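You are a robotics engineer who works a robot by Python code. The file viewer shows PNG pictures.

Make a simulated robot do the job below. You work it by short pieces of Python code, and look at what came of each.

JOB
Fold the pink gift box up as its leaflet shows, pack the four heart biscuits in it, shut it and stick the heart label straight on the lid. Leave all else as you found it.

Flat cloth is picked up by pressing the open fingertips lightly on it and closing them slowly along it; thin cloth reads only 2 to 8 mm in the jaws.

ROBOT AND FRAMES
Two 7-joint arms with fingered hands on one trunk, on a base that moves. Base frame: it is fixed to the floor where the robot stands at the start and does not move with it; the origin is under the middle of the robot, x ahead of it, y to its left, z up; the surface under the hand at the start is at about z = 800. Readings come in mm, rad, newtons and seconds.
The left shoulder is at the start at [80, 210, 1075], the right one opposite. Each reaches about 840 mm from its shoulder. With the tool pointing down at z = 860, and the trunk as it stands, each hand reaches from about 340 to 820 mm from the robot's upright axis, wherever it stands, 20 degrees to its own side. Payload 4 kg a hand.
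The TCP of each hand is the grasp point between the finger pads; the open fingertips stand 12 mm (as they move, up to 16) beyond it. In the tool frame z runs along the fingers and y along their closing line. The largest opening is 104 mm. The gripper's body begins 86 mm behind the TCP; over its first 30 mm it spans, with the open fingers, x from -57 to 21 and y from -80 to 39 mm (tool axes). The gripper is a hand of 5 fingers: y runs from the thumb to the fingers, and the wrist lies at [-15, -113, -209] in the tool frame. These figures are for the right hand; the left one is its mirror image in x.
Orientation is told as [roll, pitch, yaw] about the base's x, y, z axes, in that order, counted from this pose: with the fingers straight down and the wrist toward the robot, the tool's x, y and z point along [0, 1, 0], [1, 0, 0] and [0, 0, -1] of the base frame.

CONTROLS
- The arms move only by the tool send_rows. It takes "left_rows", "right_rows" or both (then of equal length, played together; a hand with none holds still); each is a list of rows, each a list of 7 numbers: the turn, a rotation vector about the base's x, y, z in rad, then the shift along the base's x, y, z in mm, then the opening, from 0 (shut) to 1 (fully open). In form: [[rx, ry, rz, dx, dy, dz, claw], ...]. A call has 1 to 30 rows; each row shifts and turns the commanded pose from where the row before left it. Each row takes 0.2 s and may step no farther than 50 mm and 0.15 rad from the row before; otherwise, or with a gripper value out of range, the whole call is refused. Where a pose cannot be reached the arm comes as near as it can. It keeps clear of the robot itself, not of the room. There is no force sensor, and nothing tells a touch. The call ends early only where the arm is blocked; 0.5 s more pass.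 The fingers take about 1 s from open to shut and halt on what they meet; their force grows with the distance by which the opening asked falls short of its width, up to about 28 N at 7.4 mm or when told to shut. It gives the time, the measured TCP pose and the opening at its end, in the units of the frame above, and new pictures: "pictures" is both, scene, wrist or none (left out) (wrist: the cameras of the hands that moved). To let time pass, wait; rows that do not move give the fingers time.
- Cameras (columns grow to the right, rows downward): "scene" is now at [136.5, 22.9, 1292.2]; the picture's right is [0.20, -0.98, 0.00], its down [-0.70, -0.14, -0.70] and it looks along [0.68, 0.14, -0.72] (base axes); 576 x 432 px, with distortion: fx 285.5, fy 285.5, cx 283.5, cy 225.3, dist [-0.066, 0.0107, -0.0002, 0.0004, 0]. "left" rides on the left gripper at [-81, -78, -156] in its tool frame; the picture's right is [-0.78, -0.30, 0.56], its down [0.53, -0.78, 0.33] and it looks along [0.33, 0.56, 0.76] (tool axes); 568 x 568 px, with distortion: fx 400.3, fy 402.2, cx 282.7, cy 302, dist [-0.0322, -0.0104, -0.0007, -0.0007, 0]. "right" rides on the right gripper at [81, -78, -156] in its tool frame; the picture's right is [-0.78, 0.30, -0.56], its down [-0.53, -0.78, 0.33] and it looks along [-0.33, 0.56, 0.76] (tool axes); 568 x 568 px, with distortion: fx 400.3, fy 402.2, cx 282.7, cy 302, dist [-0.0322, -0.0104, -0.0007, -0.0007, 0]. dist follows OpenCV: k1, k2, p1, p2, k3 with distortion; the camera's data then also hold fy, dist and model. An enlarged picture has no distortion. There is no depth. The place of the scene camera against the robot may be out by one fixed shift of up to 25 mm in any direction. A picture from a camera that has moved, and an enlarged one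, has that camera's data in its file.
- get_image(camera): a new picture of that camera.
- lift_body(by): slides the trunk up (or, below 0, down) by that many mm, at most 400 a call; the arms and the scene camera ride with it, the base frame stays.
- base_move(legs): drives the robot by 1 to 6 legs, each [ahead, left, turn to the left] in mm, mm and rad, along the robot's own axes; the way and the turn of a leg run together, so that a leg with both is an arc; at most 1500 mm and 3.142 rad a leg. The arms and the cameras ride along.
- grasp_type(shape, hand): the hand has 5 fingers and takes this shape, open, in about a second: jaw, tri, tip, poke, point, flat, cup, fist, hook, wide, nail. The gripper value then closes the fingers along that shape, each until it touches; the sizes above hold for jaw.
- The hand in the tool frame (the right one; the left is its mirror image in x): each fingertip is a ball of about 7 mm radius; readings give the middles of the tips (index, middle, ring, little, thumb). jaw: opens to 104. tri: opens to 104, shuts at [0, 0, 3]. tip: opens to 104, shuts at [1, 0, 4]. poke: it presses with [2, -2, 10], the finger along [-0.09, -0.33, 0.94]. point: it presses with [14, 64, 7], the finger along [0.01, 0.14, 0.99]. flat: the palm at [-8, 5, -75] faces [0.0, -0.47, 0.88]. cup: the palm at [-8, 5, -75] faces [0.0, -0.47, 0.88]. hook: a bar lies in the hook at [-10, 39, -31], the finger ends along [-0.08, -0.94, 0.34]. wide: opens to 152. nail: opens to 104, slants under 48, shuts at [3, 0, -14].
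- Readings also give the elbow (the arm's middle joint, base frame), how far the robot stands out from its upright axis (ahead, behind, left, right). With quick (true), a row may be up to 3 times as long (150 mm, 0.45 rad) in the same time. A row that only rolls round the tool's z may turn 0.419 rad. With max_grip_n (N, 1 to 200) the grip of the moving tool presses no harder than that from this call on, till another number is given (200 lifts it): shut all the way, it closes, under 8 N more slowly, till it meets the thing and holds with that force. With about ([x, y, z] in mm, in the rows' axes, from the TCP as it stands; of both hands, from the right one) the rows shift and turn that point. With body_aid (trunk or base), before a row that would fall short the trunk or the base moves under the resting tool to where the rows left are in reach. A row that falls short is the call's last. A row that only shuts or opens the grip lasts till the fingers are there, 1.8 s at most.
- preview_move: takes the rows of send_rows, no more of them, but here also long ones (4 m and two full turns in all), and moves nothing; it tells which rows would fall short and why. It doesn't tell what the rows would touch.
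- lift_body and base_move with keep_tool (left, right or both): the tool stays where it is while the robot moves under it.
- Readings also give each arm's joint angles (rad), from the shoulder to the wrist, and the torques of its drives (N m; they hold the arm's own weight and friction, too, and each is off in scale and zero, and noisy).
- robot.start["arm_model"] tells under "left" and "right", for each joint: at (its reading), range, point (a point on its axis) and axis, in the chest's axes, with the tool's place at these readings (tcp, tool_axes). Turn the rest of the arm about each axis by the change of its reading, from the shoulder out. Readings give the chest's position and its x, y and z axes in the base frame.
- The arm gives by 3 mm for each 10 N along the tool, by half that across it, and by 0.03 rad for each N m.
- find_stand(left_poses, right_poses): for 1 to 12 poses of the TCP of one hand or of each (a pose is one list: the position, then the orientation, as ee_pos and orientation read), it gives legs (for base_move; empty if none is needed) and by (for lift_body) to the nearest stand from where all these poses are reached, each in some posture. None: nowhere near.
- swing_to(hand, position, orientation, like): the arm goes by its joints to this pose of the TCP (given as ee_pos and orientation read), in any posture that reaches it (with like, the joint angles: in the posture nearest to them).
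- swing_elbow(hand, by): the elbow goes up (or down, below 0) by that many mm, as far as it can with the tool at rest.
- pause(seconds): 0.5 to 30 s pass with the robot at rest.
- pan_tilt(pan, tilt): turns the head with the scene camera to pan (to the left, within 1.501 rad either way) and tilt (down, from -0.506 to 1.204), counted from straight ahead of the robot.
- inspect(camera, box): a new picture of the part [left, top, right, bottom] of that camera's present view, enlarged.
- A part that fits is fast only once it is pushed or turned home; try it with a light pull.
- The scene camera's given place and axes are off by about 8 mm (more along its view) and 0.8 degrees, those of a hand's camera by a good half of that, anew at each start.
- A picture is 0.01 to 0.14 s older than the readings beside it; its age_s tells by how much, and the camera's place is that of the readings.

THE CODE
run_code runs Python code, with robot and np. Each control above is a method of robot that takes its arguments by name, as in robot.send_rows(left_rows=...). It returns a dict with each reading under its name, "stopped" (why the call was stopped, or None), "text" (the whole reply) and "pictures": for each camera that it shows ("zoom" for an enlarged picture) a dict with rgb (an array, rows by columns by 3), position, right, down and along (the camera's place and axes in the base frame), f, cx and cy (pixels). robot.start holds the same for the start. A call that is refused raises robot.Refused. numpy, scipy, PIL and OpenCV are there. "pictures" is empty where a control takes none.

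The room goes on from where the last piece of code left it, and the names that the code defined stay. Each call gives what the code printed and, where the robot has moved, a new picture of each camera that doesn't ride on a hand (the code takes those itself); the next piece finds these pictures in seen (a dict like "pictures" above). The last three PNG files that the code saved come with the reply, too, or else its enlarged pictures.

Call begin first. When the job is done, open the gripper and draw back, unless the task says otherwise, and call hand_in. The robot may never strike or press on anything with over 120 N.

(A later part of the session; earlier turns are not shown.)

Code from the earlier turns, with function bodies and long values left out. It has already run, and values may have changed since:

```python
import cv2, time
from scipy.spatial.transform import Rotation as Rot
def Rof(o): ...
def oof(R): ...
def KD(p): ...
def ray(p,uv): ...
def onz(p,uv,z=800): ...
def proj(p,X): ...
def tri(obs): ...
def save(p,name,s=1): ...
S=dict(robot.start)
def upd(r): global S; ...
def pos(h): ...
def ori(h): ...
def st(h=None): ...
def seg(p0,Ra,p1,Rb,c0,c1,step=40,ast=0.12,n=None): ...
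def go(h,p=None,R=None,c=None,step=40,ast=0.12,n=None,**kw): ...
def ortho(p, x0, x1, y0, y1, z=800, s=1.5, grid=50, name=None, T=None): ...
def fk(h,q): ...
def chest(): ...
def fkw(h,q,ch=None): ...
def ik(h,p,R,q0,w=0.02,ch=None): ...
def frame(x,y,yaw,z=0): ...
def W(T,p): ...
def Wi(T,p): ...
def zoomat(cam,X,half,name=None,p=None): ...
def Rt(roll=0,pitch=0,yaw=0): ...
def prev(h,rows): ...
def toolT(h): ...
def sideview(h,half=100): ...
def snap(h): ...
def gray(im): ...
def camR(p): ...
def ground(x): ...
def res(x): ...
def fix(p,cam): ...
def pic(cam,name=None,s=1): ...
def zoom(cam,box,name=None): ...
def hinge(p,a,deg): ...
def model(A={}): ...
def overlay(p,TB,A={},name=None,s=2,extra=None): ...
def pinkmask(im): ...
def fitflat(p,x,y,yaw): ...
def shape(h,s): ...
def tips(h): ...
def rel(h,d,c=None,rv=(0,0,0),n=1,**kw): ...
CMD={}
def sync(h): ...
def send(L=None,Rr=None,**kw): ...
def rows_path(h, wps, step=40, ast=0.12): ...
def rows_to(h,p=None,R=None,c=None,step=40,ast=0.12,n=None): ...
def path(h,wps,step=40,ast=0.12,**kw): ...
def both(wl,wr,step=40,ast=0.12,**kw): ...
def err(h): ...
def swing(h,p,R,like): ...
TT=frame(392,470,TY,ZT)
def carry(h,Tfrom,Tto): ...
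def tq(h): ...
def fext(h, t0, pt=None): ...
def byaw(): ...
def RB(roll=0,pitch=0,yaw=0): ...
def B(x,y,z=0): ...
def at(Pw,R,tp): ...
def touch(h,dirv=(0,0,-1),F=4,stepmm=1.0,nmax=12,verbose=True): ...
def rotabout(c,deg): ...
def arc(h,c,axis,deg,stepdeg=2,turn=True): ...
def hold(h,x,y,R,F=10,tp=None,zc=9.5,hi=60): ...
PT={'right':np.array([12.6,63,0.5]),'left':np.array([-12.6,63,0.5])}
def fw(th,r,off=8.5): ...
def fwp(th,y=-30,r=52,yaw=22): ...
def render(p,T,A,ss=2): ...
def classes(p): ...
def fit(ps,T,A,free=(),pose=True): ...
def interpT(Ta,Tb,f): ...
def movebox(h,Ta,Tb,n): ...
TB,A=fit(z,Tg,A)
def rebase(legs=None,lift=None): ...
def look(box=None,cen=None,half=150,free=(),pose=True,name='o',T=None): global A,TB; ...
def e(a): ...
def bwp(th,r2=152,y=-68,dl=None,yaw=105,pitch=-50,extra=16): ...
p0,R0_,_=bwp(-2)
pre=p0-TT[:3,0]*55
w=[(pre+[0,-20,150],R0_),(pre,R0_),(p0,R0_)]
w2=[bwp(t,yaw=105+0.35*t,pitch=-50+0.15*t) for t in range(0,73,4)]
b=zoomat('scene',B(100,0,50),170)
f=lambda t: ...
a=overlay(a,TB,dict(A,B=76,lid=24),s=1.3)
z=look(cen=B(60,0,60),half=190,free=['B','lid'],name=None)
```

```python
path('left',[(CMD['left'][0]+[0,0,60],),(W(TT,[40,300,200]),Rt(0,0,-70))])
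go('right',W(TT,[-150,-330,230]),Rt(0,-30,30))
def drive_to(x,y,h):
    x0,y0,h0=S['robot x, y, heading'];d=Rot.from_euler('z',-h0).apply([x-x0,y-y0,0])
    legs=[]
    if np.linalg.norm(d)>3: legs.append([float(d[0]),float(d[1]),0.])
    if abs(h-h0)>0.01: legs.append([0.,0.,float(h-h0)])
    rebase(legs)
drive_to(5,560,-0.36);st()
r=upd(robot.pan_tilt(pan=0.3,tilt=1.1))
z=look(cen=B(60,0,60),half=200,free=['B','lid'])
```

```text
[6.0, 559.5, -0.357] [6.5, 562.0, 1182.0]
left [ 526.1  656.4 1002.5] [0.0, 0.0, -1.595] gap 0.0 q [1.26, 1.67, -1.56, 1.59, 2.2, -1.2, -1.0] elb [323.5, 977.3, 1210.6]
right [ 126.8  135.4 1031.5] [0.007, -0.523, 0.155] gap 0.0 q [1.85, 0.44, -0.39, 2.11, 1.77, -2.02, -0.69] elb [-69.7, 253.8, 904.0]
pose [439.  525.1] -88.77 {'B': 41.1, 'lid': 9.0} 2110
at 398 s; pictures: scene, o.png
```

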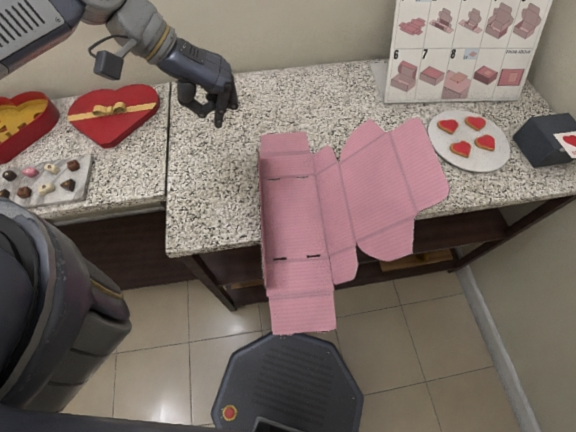

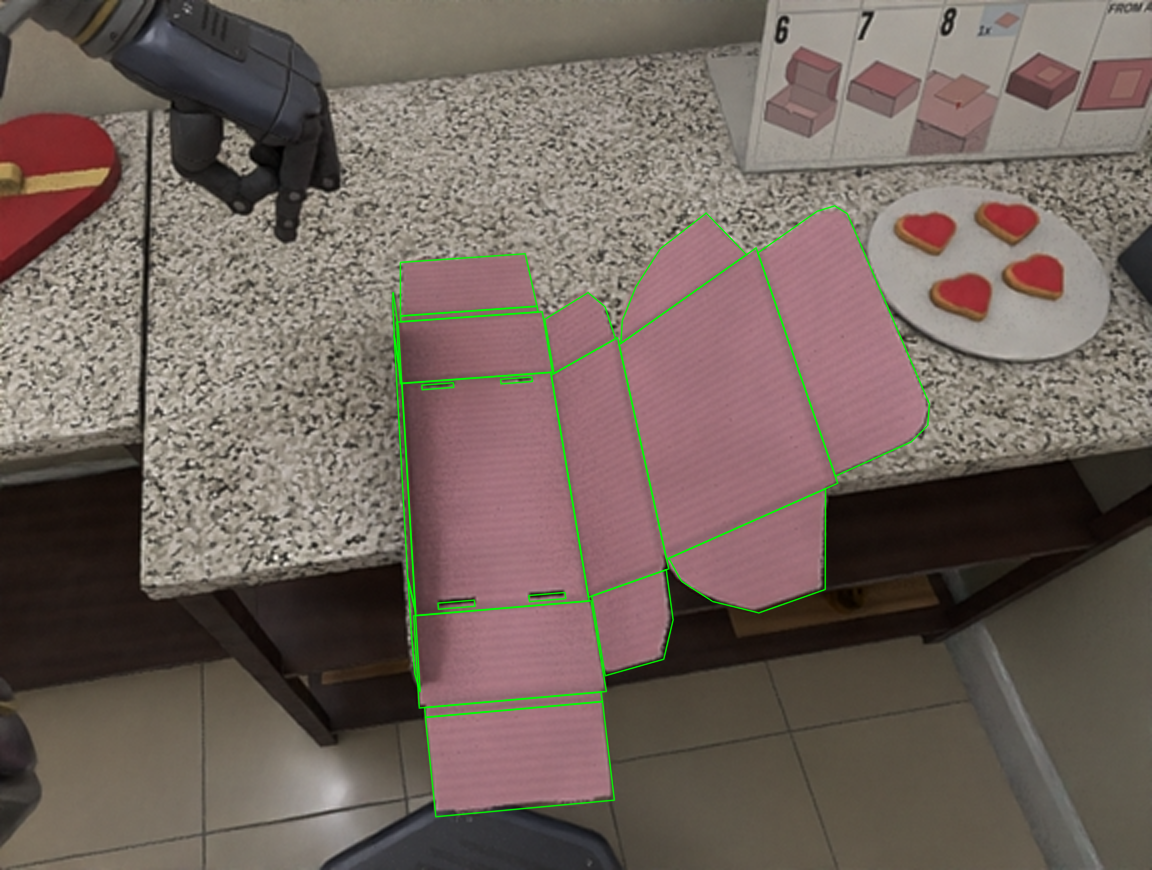

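```python
hold('left',15,228,RB(0,0,0),F=14,hi=110)
def bw2(th,r2=70,y=20,yaw=150,back=0):
    dl=np.interp(th,[41,76,130],[9,20,24]);ph=th+dl
    q=np.array([66.5,0])+69*e(th)+r2*e(ph)+e(ph-90)*9
    R=RB(0,np.interp(th,[50,130],[-48,-15]),yaw);return (at(B(q[0]+back*0.87,y-back*0.5,q[1]),R,PT['right']),R,None)
p0,R0_,_=bw2(38,back=150)
q,e1,e2,pts=ik('right',p0,R0_,[1.3,0.9,-1.2,1.9,1.2,-0.8,-0.5]);print(q,e1,pts[3])
swing('right',p0,R0_,q);st('right')
w=[bw2(36,back=60),bw2(36)]+[bw2(t) for t in range(40,129,4)]
print(prev('right',rows_path('right',w)[:30]))
```

```text
0 [669.5 514.3 814.4] [ 1.   0.7 -0.3] [ 0.4 -0.8  0.9]
1 [669.5 514.3 813.1] [0.5 0.4 1.3] [ 1.4 -0.2  4.5]
2 [669.5 514.3 811.8] [-0.6 -0.8  1.1] [ 0.9 -1.1  6.2]
3 [669.5 514.3 810.5] [-0.6 -0.8  2.3] [ 0.2 -0.9  7.7]
4 [669.5 514.3 809.2] [-0.6 -0.7  3.7] [-0.1 -1.1 10.1]
5 [669.5 514.3 807.9] [ 1.1 -2.2  5.5] [ 1.5 -2.9 10.7]
6 [669.5 514.3 806.6] [ 0.4 -3.8  5.3] [ 0.9 -4.3 10.9]
7 [669.5 514.3 805.3] [ 0.5 -4.   6.5] [ 1.2 -5.7 11.6]
8 [669.5 514.3 804. ] [ 0.4 -3.4  7.9] [-0.2 -4.  14.5]
[ 0.9  0.7 -0.9  0.8  2.  -1.7 -1.8] 0.06864153958270802 [ 48.8 146.5 951.3]
right [381.  176.7 843.9] [-0.006, -0.84, 1.074] gap 0.0 q [0.91, 0.75, -0.88, 0.75, 2.01, -1.74, -1.84] elb [48.3, 147.5, 955.3]
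every row is in reach
right fingertips at the last pose, as now bent (base frame): [[457.0, 559.0, 898.0], [438.0, 475.0, 935.0], [450.0, 465.0, 939.0], [460.0, 458.0, 942.0], [435.0, 528.0, 916.0]]
at 410 s; pictures: scene
```

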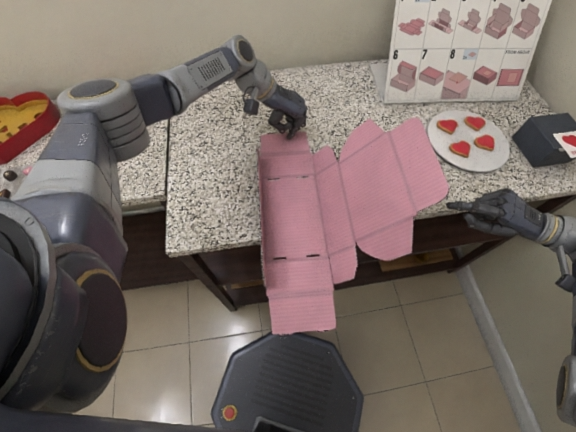

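```python
path('right',w[:2],step=25);path('right',[bw2(t) for t in range(40,101,4)])
z=zoomat('scene',B(40,0,60),150);a=overlay(z,TB,dict(A,B=100,lid=22),s=1.3)
path('right',[bw2(t) for t in range(104,125,4)])
z=zoomat('scene',B(40,0,60),150);b=overlay(z,TB,dict(A,B=124,lid=23),s=1.3)
save(np.hstack([a,b]),'a');st()
```

```text
left [670.  512.5 809.2] [0.0, -0.006, -1.551] gap 0.0 q [0.48, 1.28, -1.64, 0.6, 2.11, -1.04, -1.32] elb [437.0, 786.8, 1096.4]
right [441.5 491.5 885.5] [-0.004, -0.31, 1.072] gap 96.1 q [0.46, 0.77, -1.24, 1.61, 1.25, -1.01, -0.62] elb [130.7, 178.4, 958.5]
at 418 s; pictures: scene, a.png
```

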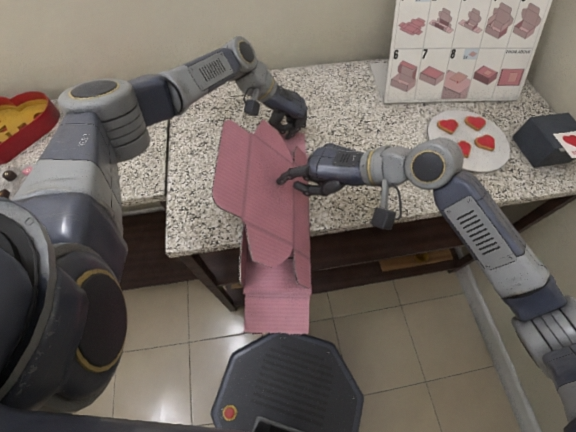

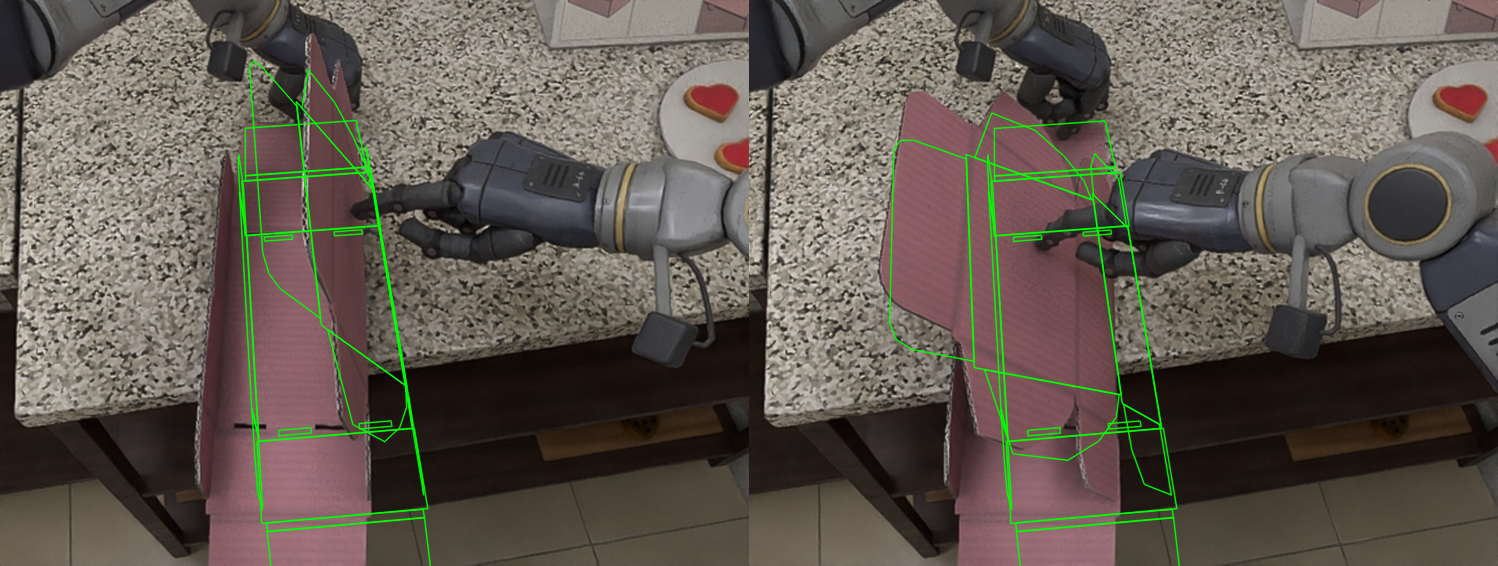

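```python
T_=hinge(B(15,228),[0,0,1],-7)@TB
A.update(B=115,lid=20)
z=look(cen=B(0,0,60),half=170,free=['B','lid'],T=T_);print(Wi(TB,tips('right')[0]))
```

```text
pose [443.  552.9] -94.43 {'B': 113.8, 'lid': 21.5} 853
[  1.6  13.8 100.8]
at 418 s; pictures: o.png
```

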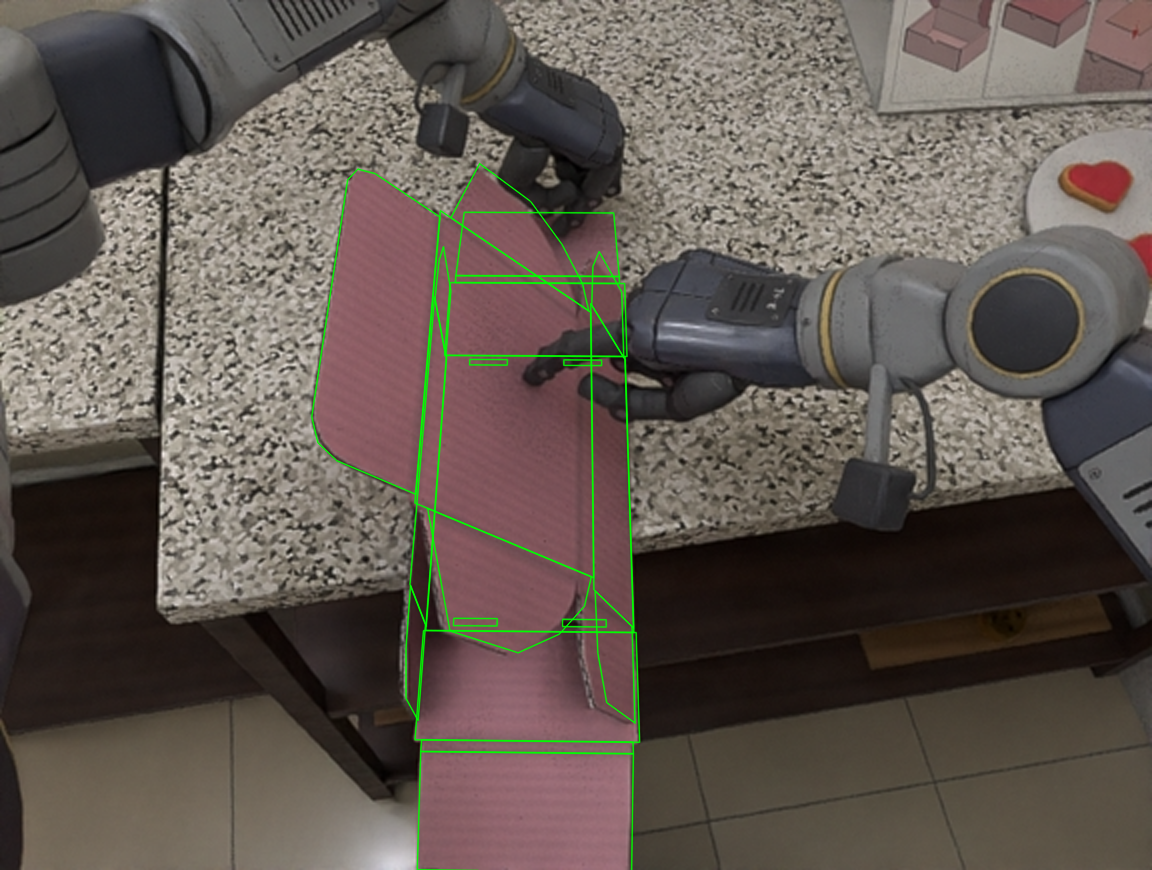

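```python
def bw3(th,dl=14,r2=66,y=14):
    ph=th+dl;q=np.array([66.5,0])+69*e(th)+r2*e(ph)+e(ph-90)*9
    R=CMD['right'][1];return (at(B(q[0],y,q[1]),R,PT['right']),R,None)
print(Wi(TB,bw3(119)[0]-CMD['right'][0]+tips('right')[0]))
path('right',[bw3(t) for t in (121,124,127,130)])
z=zoomat('scene',B(40,0,60),150);a=overlay(z,TB,dict(A,B=130,lid=14),s=1.3)
path('right',[bw3(t,dl=np.interp(t,[90,130],[7,14])) for t in range(124,69,-6)]+[(CMD['right'][0]+TB[:3,0]*230+[0,0,30],)])
A.update(B=90,lid=6)
z=zoomat('scene',B(40,0,60),150);save(np.hstack([a,overlay(z,TB,A,s=1.3)]),'a');save(z,'z',2)
```

```text
[ -3.6  12.3 113.2]
at 423 s; pictures: scene, a.png, z.png
```

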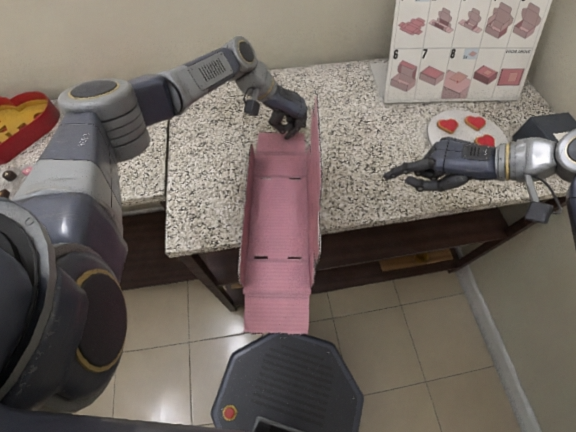

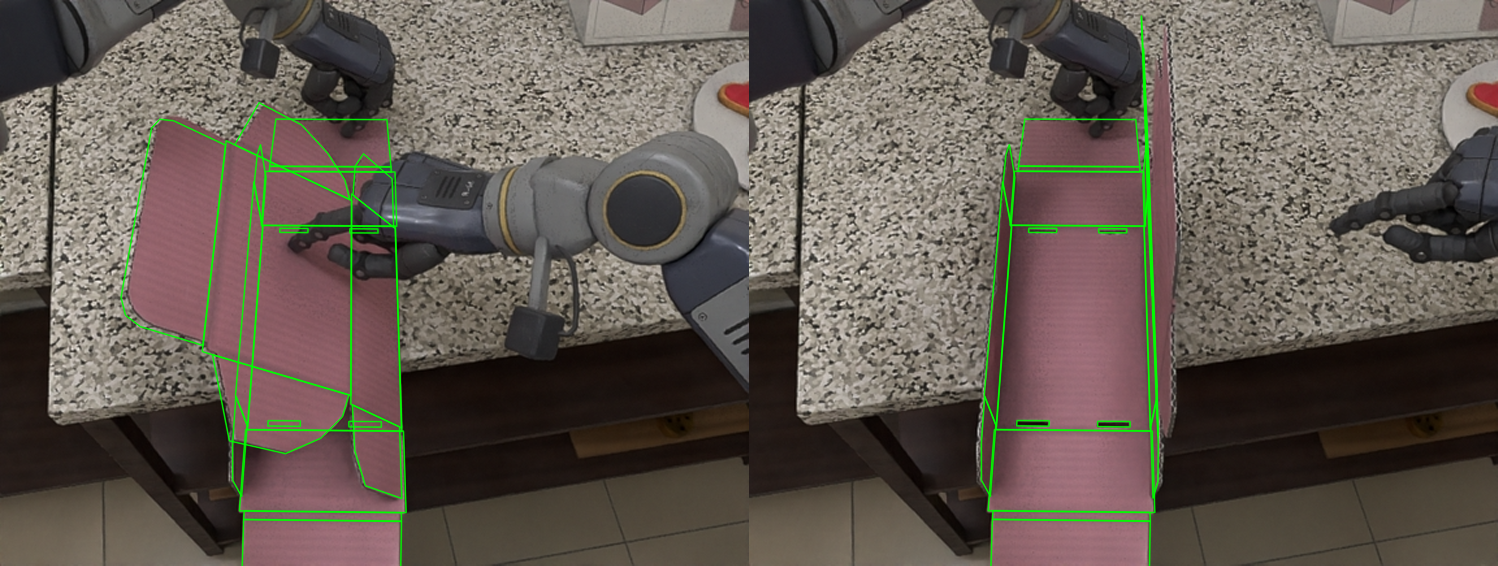

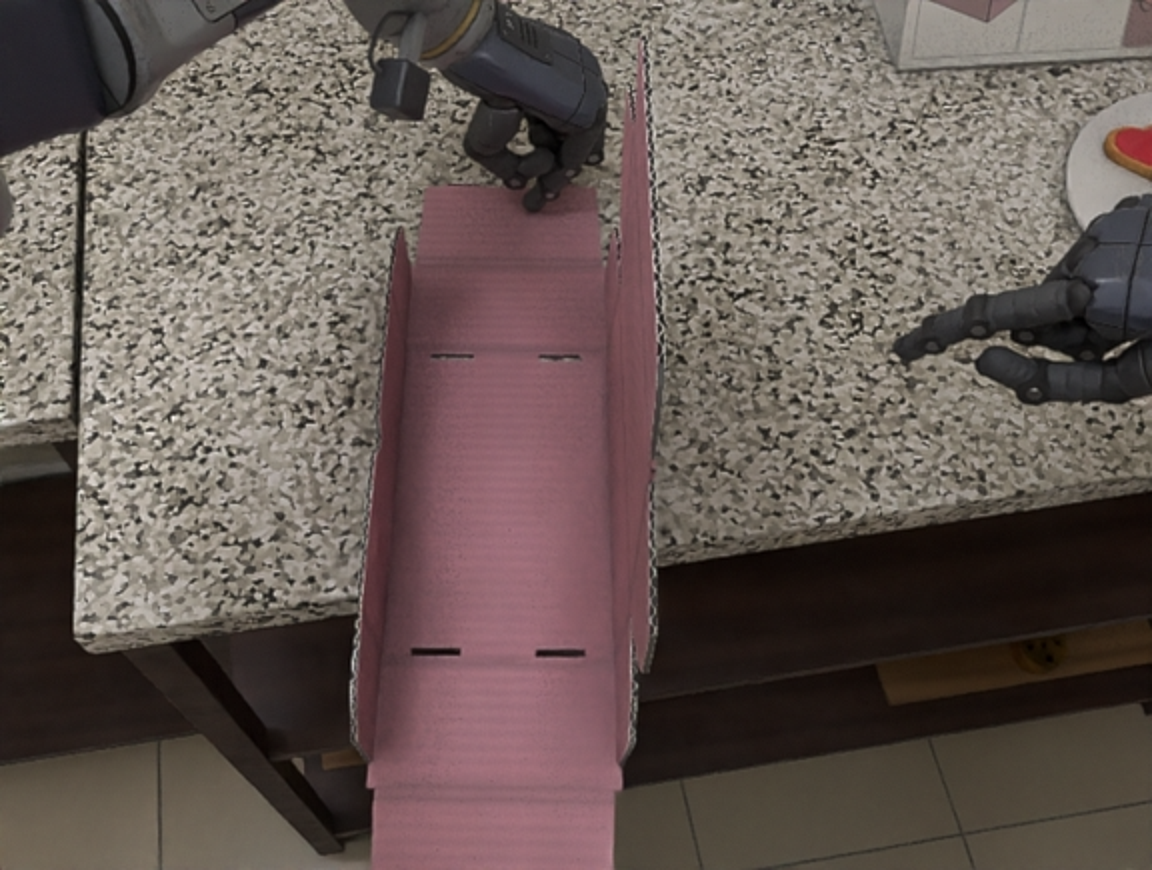

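```python
def handcaps(h,sh,c=1.0):
    C=[]
    def ch(name,pts,rs):
        for i in range(len(pts)-1):
            a,b=np.array(pts[i],float),np.array(pts[i+1],float);n=max(2,int(np.linalg.norm(b-a)/5))
            for t in np.linspace(0,1,n): C.append((name,a+(b-a)*t,rs[i]+(rs[i+1]-rs[i])*t))
    for x in (8,-10,-28,-43): ch('palm',[(x,20,-94),(x*.5-8,-65,-148)],[15,20])
    ch('wrist',[(-15,-68,-150),(-15,-113,-209)],[32,48]);ch('cam',[(10,-85,-172),(70,-85,-168),(85,-85,-165)],[7,7,22])
    def curled():
        ch('mid',[(-10,27,-90),(-10,32,-33),(-10,3,-32),(-9,-5,-52)],[10,9,8,7]);ch('ring',[(-27,24,-92),(-27,29,-39),(-26,1,-39),(-25,-8,-58)],[10,9,8,7]);ch('lit',[(-44,15,-92),(-42,23,-48),(-40,0,-46),(-37,-9,-63)],[10,9,8,7])
    ty=7+52*c
    def thumb(ty): ch('thumb',[(5,-28,-105),(1,-33-0.36*ty,-55),(0,-15-0.78*ty,-19),(0,-ty,3)],[17,13,9,7.5])
    def fing(n,x,x2,ty,dz=0,dp=0): ch(n,[(x,27,-90),(x*.6+x2*.4,dp+27+0.5*ty,-34-0.12*ty+dz*.5),(x2,dp*.4+14+0.8*ty,-12+dz-0.04*ty),(x2,ty,4+dz)],[10,9,8,7.5])
    if sh=='point':
        curled();ch('idx',[(12,28,-90),(12,54,-44),(12,62,-18),(12.6,63,0)],[10,9,8,7.5]);ch('thumb',[(8,-28,-105),(15,-25,-58),(18,6,-32),(18,31,-27)],[17,13,9,7.5])
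    elif sh=='poke':
        curled();ch('idx',[(12,28,-90),(6,15,-38),(3,6,-12),(1,0,3)],[10,9,8,7.5]);ch('thumb',[(5,-28,-105),(8,-45,-55),(8,-24,-29),(6,-4,-42)],[17,13,9,7.5])
    elif sh=='tip':
        curled();fing('idx',12,1,ty);thumb(ty)
    elif sh in('jaw','tri'):
        fing('idx',12,6,ty);fing('mid',-10,-11,ty,0,8);thumb(ty)
        if sh=='jaw': fing('ring',-27,-28,ty,-4,4);fing('lit',-44,-43,ty,-17,-2)
        else: ch('ring',[(-27,24,-92),(-27,29,-39),(-26,1,-39),(-25,-8,-58)],[10,9,8,7]);ch('lit',[(-44,15,-92),(-42,23,-48),(-40,0,-46),(-37,-9,-63)],[10,9,8,7])
    elif sh=='flat':
        for n,a,b in (('idx',(12,28,-90),(12,96,-24)),('mid',(-10,27,-90),(-10.6,106,-19)),('ring',(-27,24,-92),(-32,97,-23.5)),('lit',(-44,15,-92),(-55,76,-35.5))): ch(n,[a,b],[10,7.5])
        ch('thumb',[(15,-35,-115),(30,5,-80),(40,57,-47)],[17,13,7.5])
    P=np.array([c_[1] for c_ in C]);
    if h=='left':P=P*[-1,1,1]
    return np.array([c_[0] for c_ in C]),P,np.array([c_[2] for c_ in C])
def polydist(Q,poly):
    n=np.cross(poly[1]-poly[0],poly[2]-poly[0]);n/=np.linalg.norm(n);d=(Q-poly[0])@n;Qp=Q-np.outer(d,n)
    ins=np.ones(len(Q),bool);dm=np.full(len(Q),1e9)
    for i in range(len(poly)):
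        a,b=poly[i],poly[(i+1)%len(poly)];ab=b-a
        ins&=np.cross(ab,Qp-a)@n>=0
        t=np.clip((Q-a)@ab/(ab@ab),0,1);dm=np.minimum(dm,np.linalg.norm(Q-a-np.outer(t,ab),axis=1))
    return np.where(ins,abs(d),dm)
def clear(h,sh,p,R,A_,c=1.0,lim=8,T=None,other=None):
    T=TB if T is None else T
    nm,P,r=handcaps(h,sh,c);Pw=P@R.T+p;Q=(Pw-T[:3,3])@T[:3,:3];out=[]
    for n,poly in model(A_).items():
        if n.startswith('slot'):continue
        d=polydist(Q,poly)-r-0.8
        for k in sorted(set(nm[d<lim])): out.append(f'{n}/{k}:{d[nm==k].min():.0f}')
    Qt=(Pw-TT[:3,3])@TT[:3,:3];d=np.where(Qt[:,0]>0,Qt[:,2],np.hypot(Qt[:,0],np.maximum(Qt[:,2],0)))-r
    for k in sorted(set(nm[d<lim])): out.append(f'table/{k}:{d[nm==k].min():.0f}')
    if other is not None:
        n2,P2,r2=handcaps(other[0],other[1],other[4] if len(other)>4 else 1);P2=P2@other[3].T+other[2]
        d=np.linalg.norm(Pw[:,None]-P2[None],axis=2)-r[:,None]-r2[None];i,j=np.unravel_index(d.argmin(),d.shape)
        if d.min()<30: out.append(f'OTHER {nm[i]}-{n2[j]}:{d.min():.0f}')
    return ' '.join(out)
def showhand(p,h,sh,c=1.0,name='h',s=2):
    nm,P,r=handcaps(h,sh,c);Pw=P@ori(h).T+pos(h);im=cv2.resize(p['rgb'],None,fx=s,fy=s,interpolation=cv2.INTER_CUBIC)
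    dep=(Pw-p['position'])@p['along']
    for uv,rr,dd in list(zip((proj(p,Pw)+.5)*s-.5,r,dep))[::2]: cv2.circle(im,tuple(int(u) for u in uv),int(rr*p['f']*s/dd),(0,255,0),1)
    save(im,name)
z=look(cen=B(0,0,60),half=170,free=['B','lid','F'],name='o')
showhand(zoomat('scene',pos('right')+[0,-30,30],110),'right','point')
def earp(h,n,th,r=50,z=30,yaw=90,pitch=-33,off=8.5):
    s=1 if n[0]=='B' else -1;t=1 if n[1]=='L' else -1;a=np.radians(th)
    x=s*(66.5+1.5-r*np.sin(a)+off*np.cos(a));y=t*(105.5+r*np.cos(a)+off*np.sin(a))
    R=RB(0,pitch,yaw);return (at(B(x,y,z),R,PT[h]),R,None)
Lh=('left','poke',at(B(8,30,8),RB(),[-1,0,3]),RB())
print(clear(*Lh,A))
for th in (-12,0,30,60,90,110,132):
    p,R,_=earp('right','BR',th,yaw=np.interp(th,[0,60,132],[98,75,55]));print('BR',th,clear('right','point',p,R,dict(A,BR=max(th,0)),other=Lh))
for th in (-12,0,30,60,90,110,132):
    p,R,_=earp('right','FR',th,yaw=88);print('FR',th,clear('right','point',p,R,dict(A,BR=88,FR=max(th,0)),other=Lh))
```

```text
pose [440.2 553.9] -94.46 {'B': 84.5, 'lid': 8.9, 'F': 89.9} 1705
base/idx:-0 table/idx:2
BR -12 
BR 0 BR/idx:-1
BR 30 BR/idx:-1
BR 60 BR/idx:-0
BR 90 BR/idx:0
BR 110 BR/idx:1
BR 132 BR/idx:1
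FR -12 
FR 0 FR/idx:1
FR 30 FR/idx:2
FR 60 FR/idx:1
FR 90 FR/idx:0
FR 110 FR/idx:-0
FR 132 FR/idx:-1
at 423 s; pictures: o.png, h.png
```

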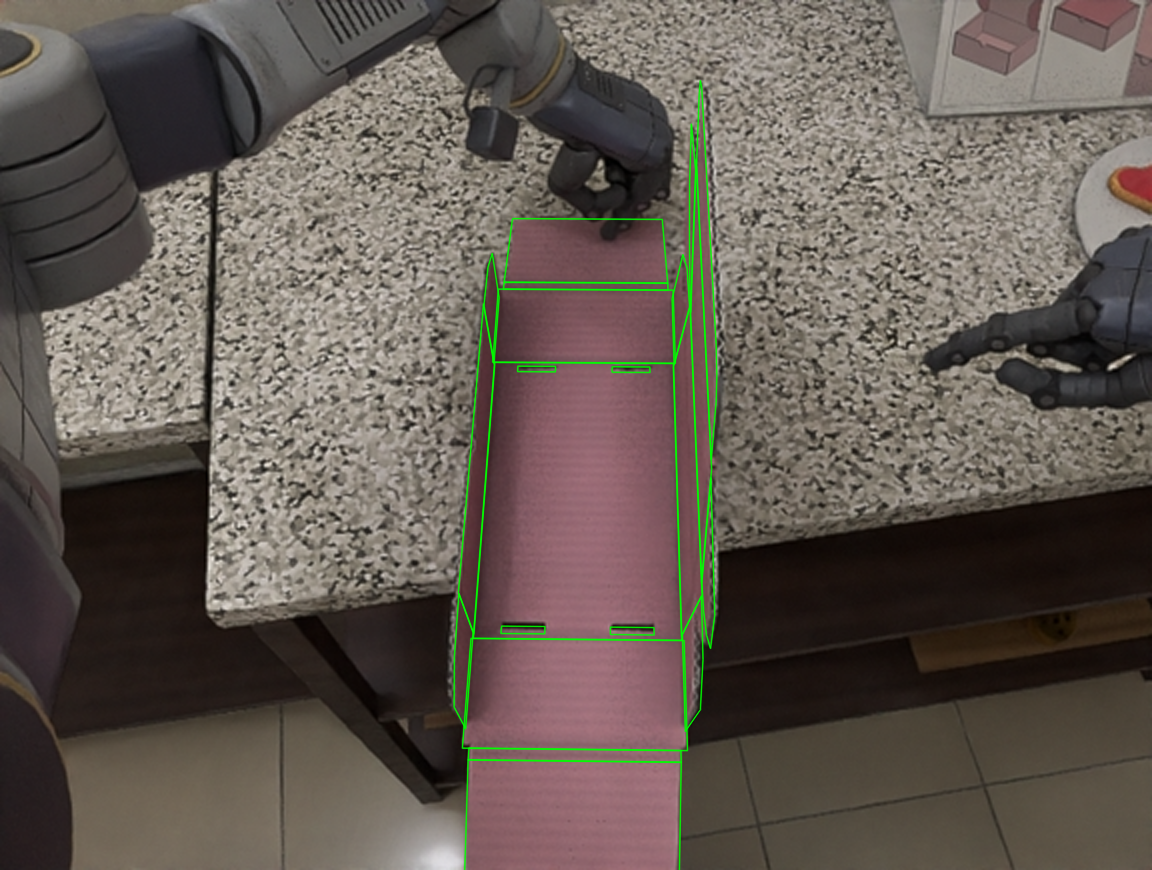

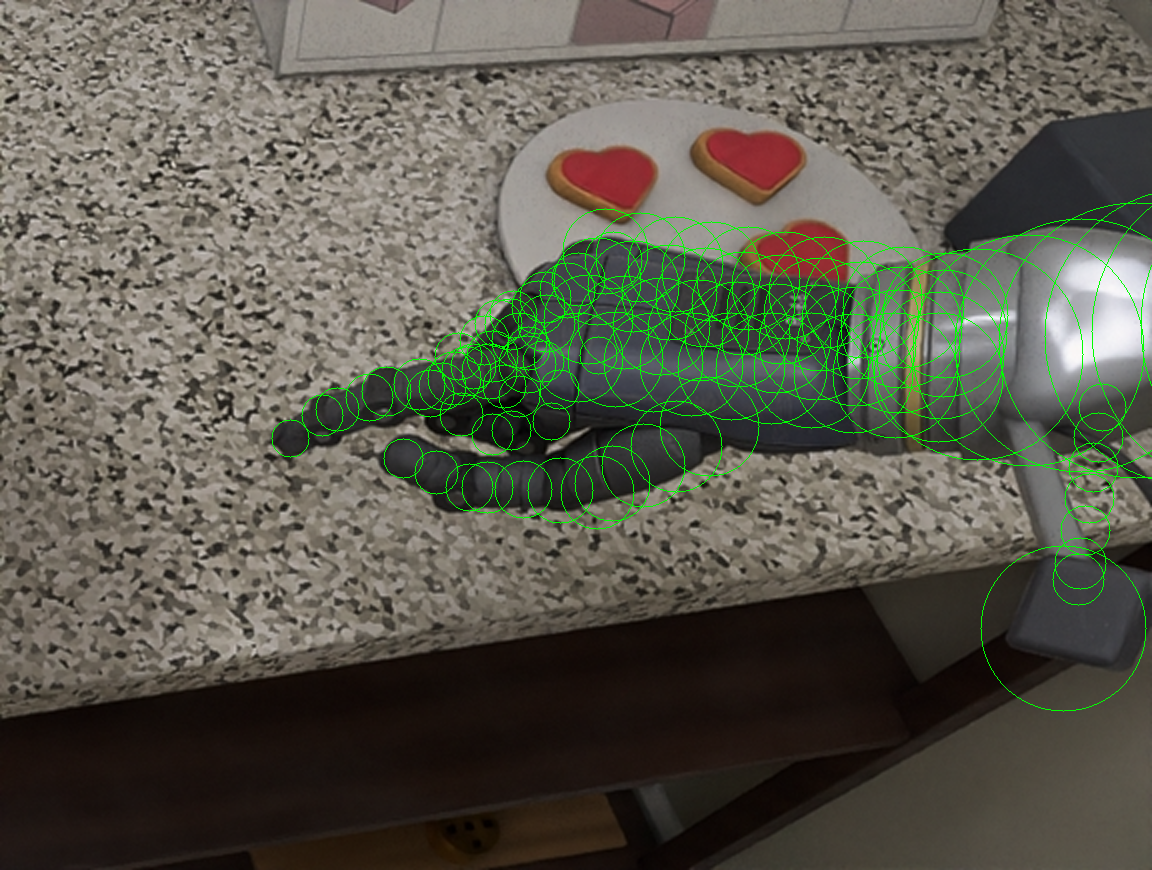

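```python
A.update(B=86,lid=7,F=88)
path('left',[(CMD['left'][0]+[0,0,100],),(W(TT,[120,330,220]),Rt(0,0,-80))])
go('right',W(TT,[-120,-300,230]),Rt(0,-20,30))
x0,y0,h0=S['robot x, y, heading']
rebase([[-60,0,0]]);drive_to(-70,470,0.09);st()
r=upd(robot.pan_tilt(pan=0.02,tilt=1.05))
shape('left','jaw');go('left',c=0.45,n=2)
z=look(cen=B(0,0,60),half=170,name='o')
w=[(B(-68,30,140),RB(0,0,0)),(B(-68,30,45),)];print(prev('left',rows_path('left',w)))
```

```text
[-53.5, 583.8, -0.363] [-51.7, 585.8, 1183.4]
[-68.2, 469.1, 0.097] [-70.6, 468.2, 1182.9]
left [ 246.  902. 1019.] [-0.003, -0.003, -0.848] gap 0.0 q [1.77, 1.69, -1.51, 1.69, 2.26, -1.29, -1.09] elb [-118.3, 964.2, 1214.6]
right [ 371.5  234.4 1032.3] [-0.003, -0.347, 1.08] gap 96.3 q [1.39, 0.91, -0.88, 1.83, 1.72, -1.59, -0.71] elb [79.3, 44.1, 988.5]
pose [438.3 553.6] -94.68 {} 1537
every row is in reach
left fingertips at the last pose, as now bent (base frame): [[465.0, 588.0, 843.0], [482.0, 587.0, 843.0], [498.0, 585.0, 847.0], [513.0, 582.0, 859.0], [476.0, 650.0, 844.0]]
at 437 s; pictures: scene, o.png
```

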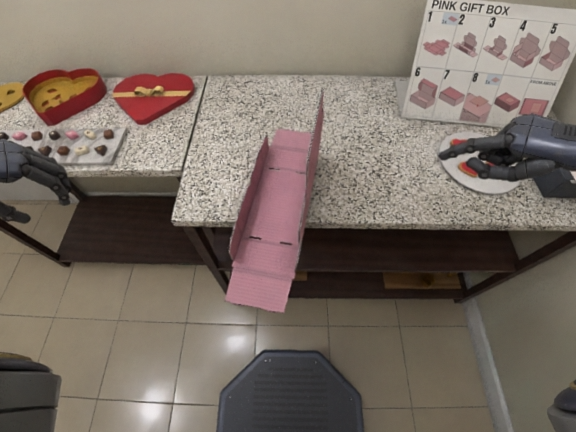

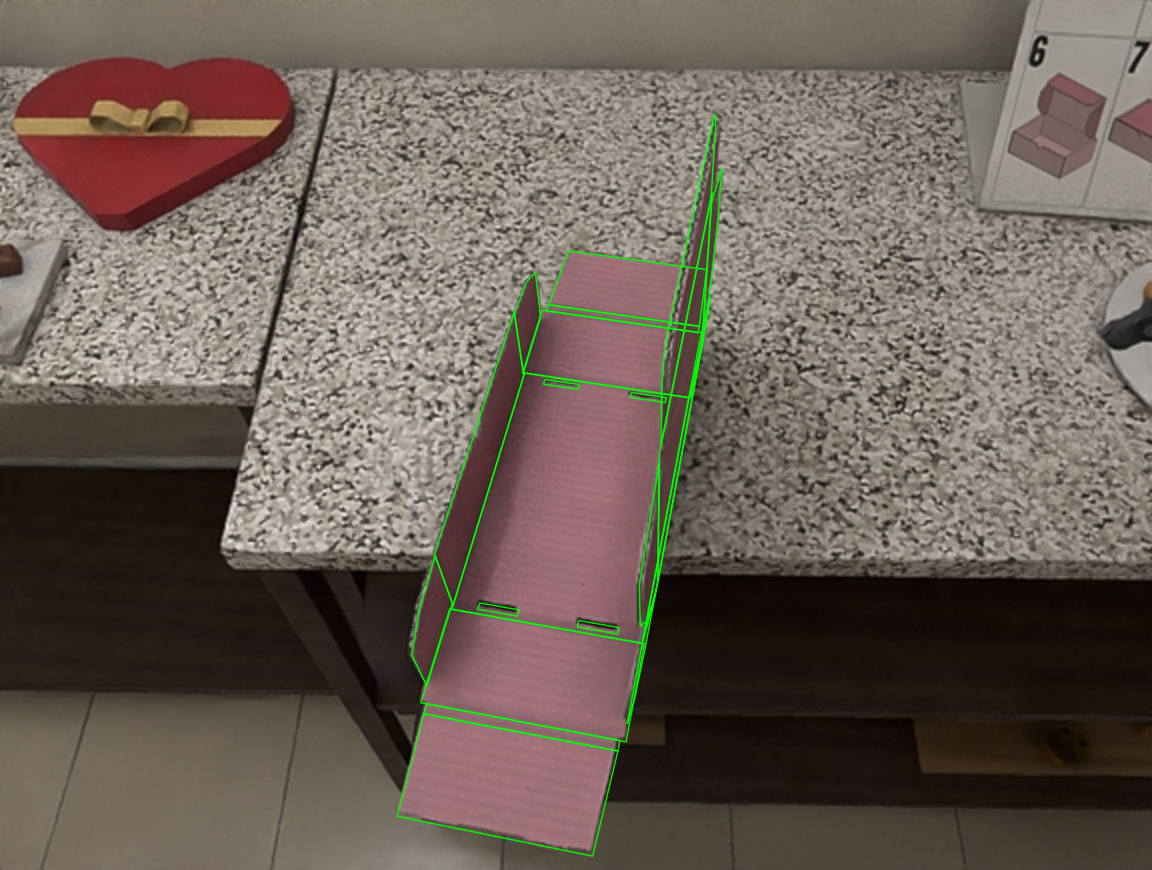

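```python
path('left',w[:1]);path('left',w[1:],step=20)
go('left',c=0,n=1,max_grip_n=10);go('left',n=2);rel('left',[0,0,3])
T1=TB@hinge([-68,30,0],[0,0,1],8)
Tg=TT@frame(75,30,np.radians(-45),1.5)
path('left',movebox('left',T1,Tg,22));st('left')
z=look(cen=B(0,0,60),half=190,T=Tg,name='o')
```

```text
left [431.6 572.8 851.8] [-0.002, 0.001, -0.833] gap 0.0 q [0.55, 1.65, -2.12, 1.57, 1.59, -0.38, 0.11] elb [212.8, 880.0, 1222.0]
pose [459.6 500.7] -45.4 {} 4197
at 449 s; pictures: scene, o.png
```

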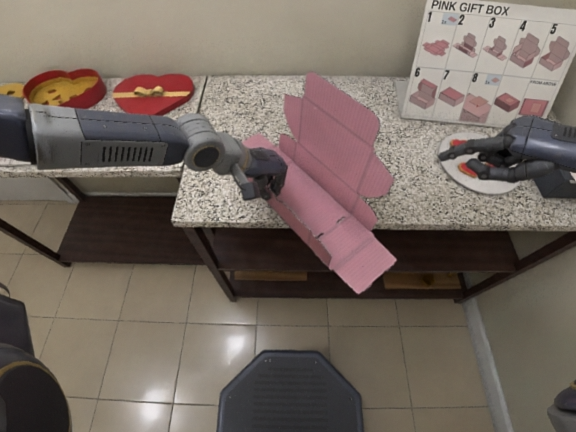

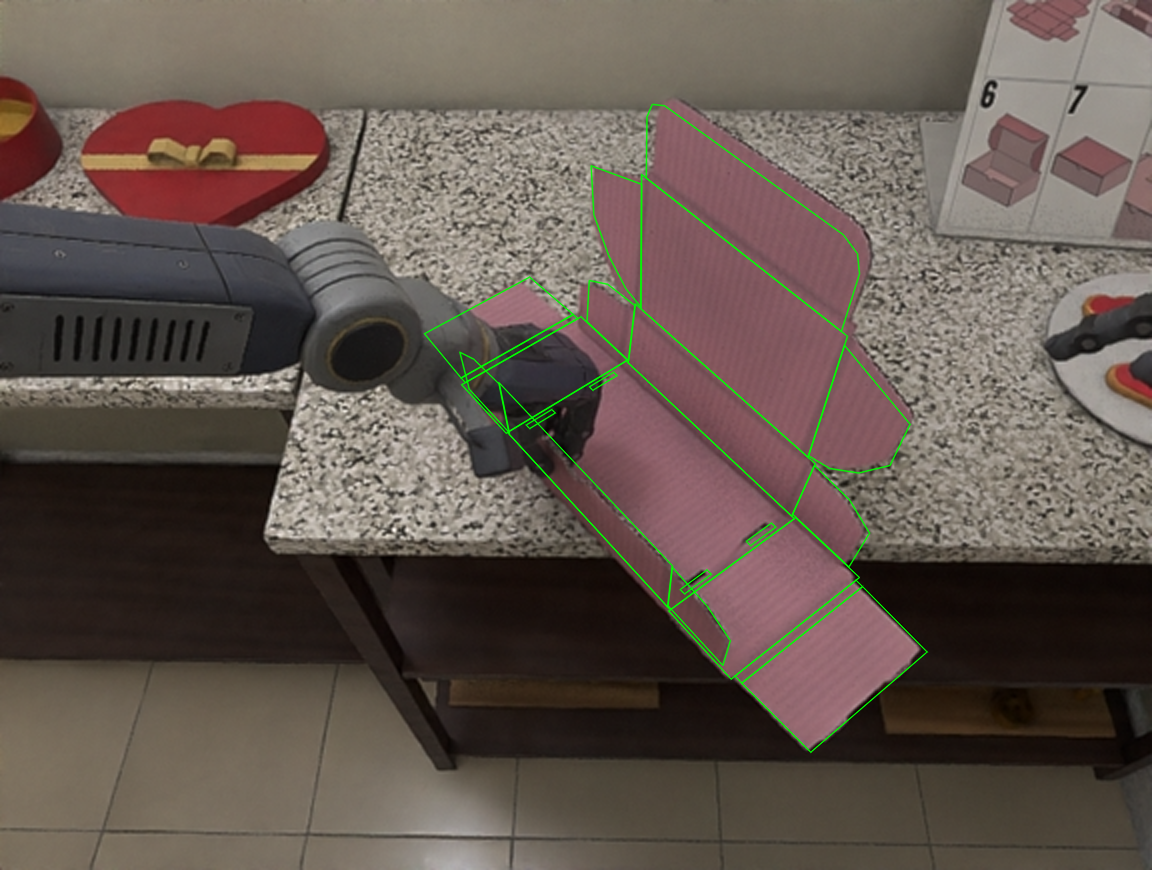

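```python
Tg=TT@frame(42,20,0,1.5)
path('left',movebox('left',TB,Tg,22));rel('left',[0,0,-3]);st('left')
go('left',c=0.45,n=3)
path('left',[(CMD['left'][0]+[0,0,60],),(W(TT,[-20,330,200]),Rt(0,0,-50))])
z=look(cen=B(0,0,60),half=200,T=Tg,free=['B','lid']);print(Wi(TT,TB[:3,3]))
```

```text
left [357.2 519.  846.7] [0.005, -0.003, 0.049] gap 0.0 q [0.32, 1.34, -1.91, 1.87, 0.58, -1.39, 1.72] elb [248.7, 822.7, 1123.3]
pose [426.3 494.1] 6.23 {'B': 83.8, 'lid': 5.5} 2532
[36.4 20.9  1.5]
at 461 s; pictures: scene, o.png
```

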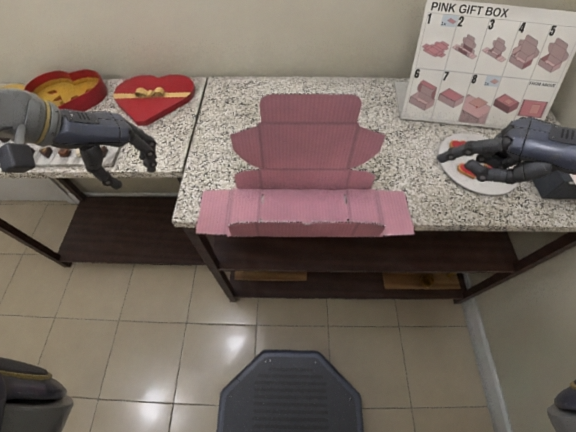

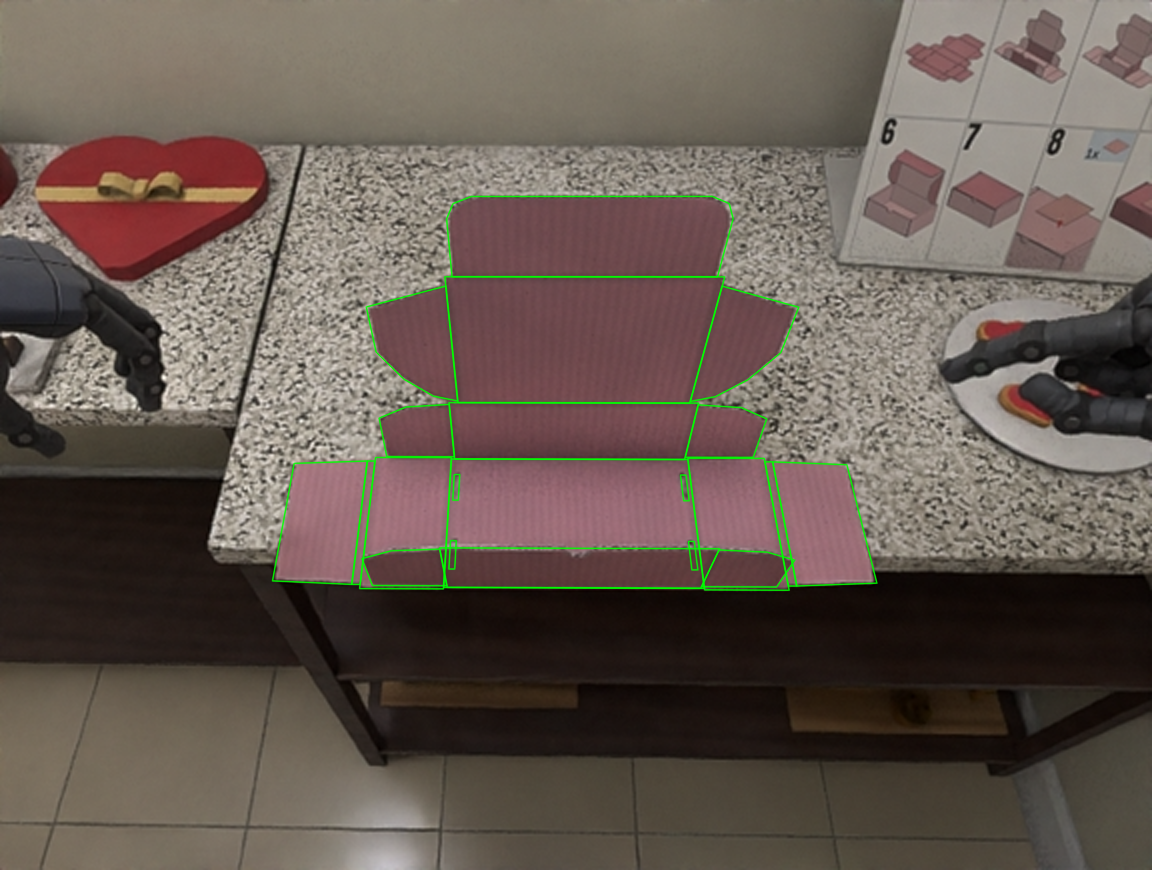

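```python
go('right',W(TT,[-60,-330,230]),Rt(0,-30,60))
drive_to(20,470,0.095);r=upd(robot.pan_tilt(pan=0.04,tilt=1.1))
shape('left','poke')
z=look(cen=B(0,0,60),half=220,name=None)
RL=RB(0,0,-75)
go('left',at(B(-10,40,130),RL,[-1,0,3]),RL)
print(clear('left','poke',at(B(-10,20,8),RL,[-1,0,3]),RL,A))
hold('left',-10,20,RL,F=9)
fy=lambda th:np.interp(th,[0,60,132],[90,75,55])
fe=lambda th,r=50,z=28:earp('right','BR',th,yaw=fy(th),r=r,z=z)
w=[(fe(-18)[0]+[0,-30,90],fe(-18)[1]),fe(-18)]
print(prev('right',rows_path('right',w+[fe(t) for t in range(0,131,10)])))
print(clear('right','point',*fe(-18)[:2],A),clear('right','point',*fe(0)[:2],A))
```

```text
[17.1, 468.4, 0.101] [19.6, 470.5, 1187.6]
pose [425.9 494.6] 6.35 {} 2406
base/idx:-0 table/idx:2
0 [417.  513.5 813.4] [ 3.2 -0.8  0.9] [ 0.1 -0.3 -0.6]
1 [417.  513.5 812.1] [ 1.2 -1.6  1.3] [ 0.4  0.2 -0.1]
2 [417.  513.5 810.8] [ 1.7 -1.8  2.5] [-0.5 -1.2  1.7]
3 [417.  513.5 809.5] [ 1.7 -1.8  3.5] [-1.2  0.3  4.1]
4 [417.  513.5 808.2] [ 1.6 -2.1  5.8] [-0.5 -0.6  6.8]
5 [417.  513.5 806.9] [ 1.6 -2.   6.6] [-2.3  1.7 10.1]
every row is in reach
right fingertips at the last pose, as now bent (base frame): [[458.0, 416.0, 830.0], [436.0, 326.0, 841.0], [447.0, 316.0, 844.0], [457.0, 308.0, 846.0], [434.0, 383.0, 836.0]]
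 BR/idx:-3
at 475 s; pictures: scene, 506_zoom.png
```

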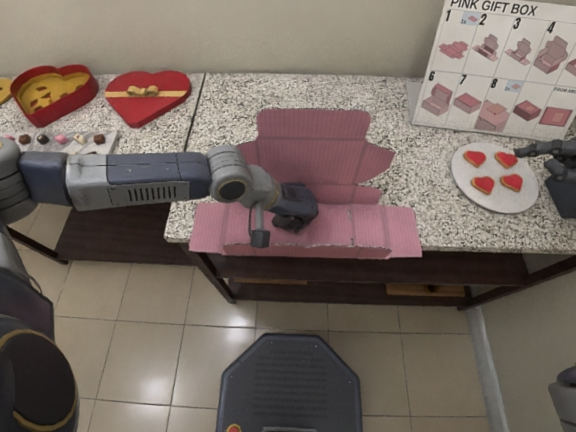

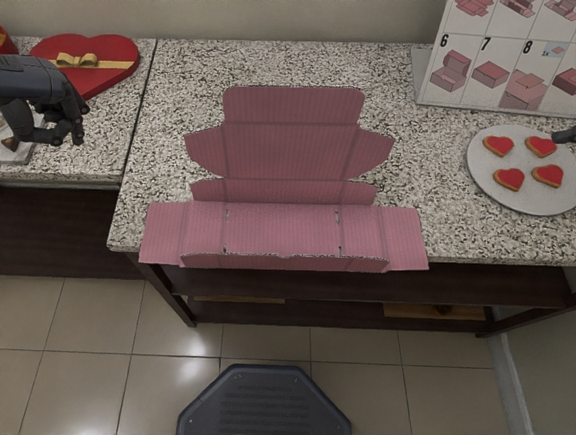

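```python
ey=TB[:3,1];ex=TB[:3,0]
p0,R0_,_=fe(-18)
path('right',[(p0-ey*45+[0,0,70],R0_),(p0-ey*35,R0_),(p0,R0_)],step=30)
path('right',[fe(t) for t in range(-10,61,7)])
a=overlay(zoomat('scene',B(20,-100,40),80),TB,dict(A,BR=60),s=1.2)
path('right',[fe(t) for t in list(range(66,125,7))+[125]])
b=overlay(zoomat('scene',B(20,-100,40),80),TB,dict(A,BR=125),s=1.2);print(Wi(TB,tips('right')[0]))
path('right',[fe(t) for t in range(115,54,-10)]+[(fe(55)[0]-ey*50+[0,0,30],)])
c=overlay(zoomat('scene',B(20,-100,40),80),TB,dict(A,BR=85),s=1.2)
save(np.hstack([a,b]),'a');save(c,'c');overlay(pic('left'),TB,dict(A,BR=85),'l',1.3);
```

```text
[ 19.4 -83.7  29.8]
at 486 s; pictures: scene, a.png, c.png, l.png
```

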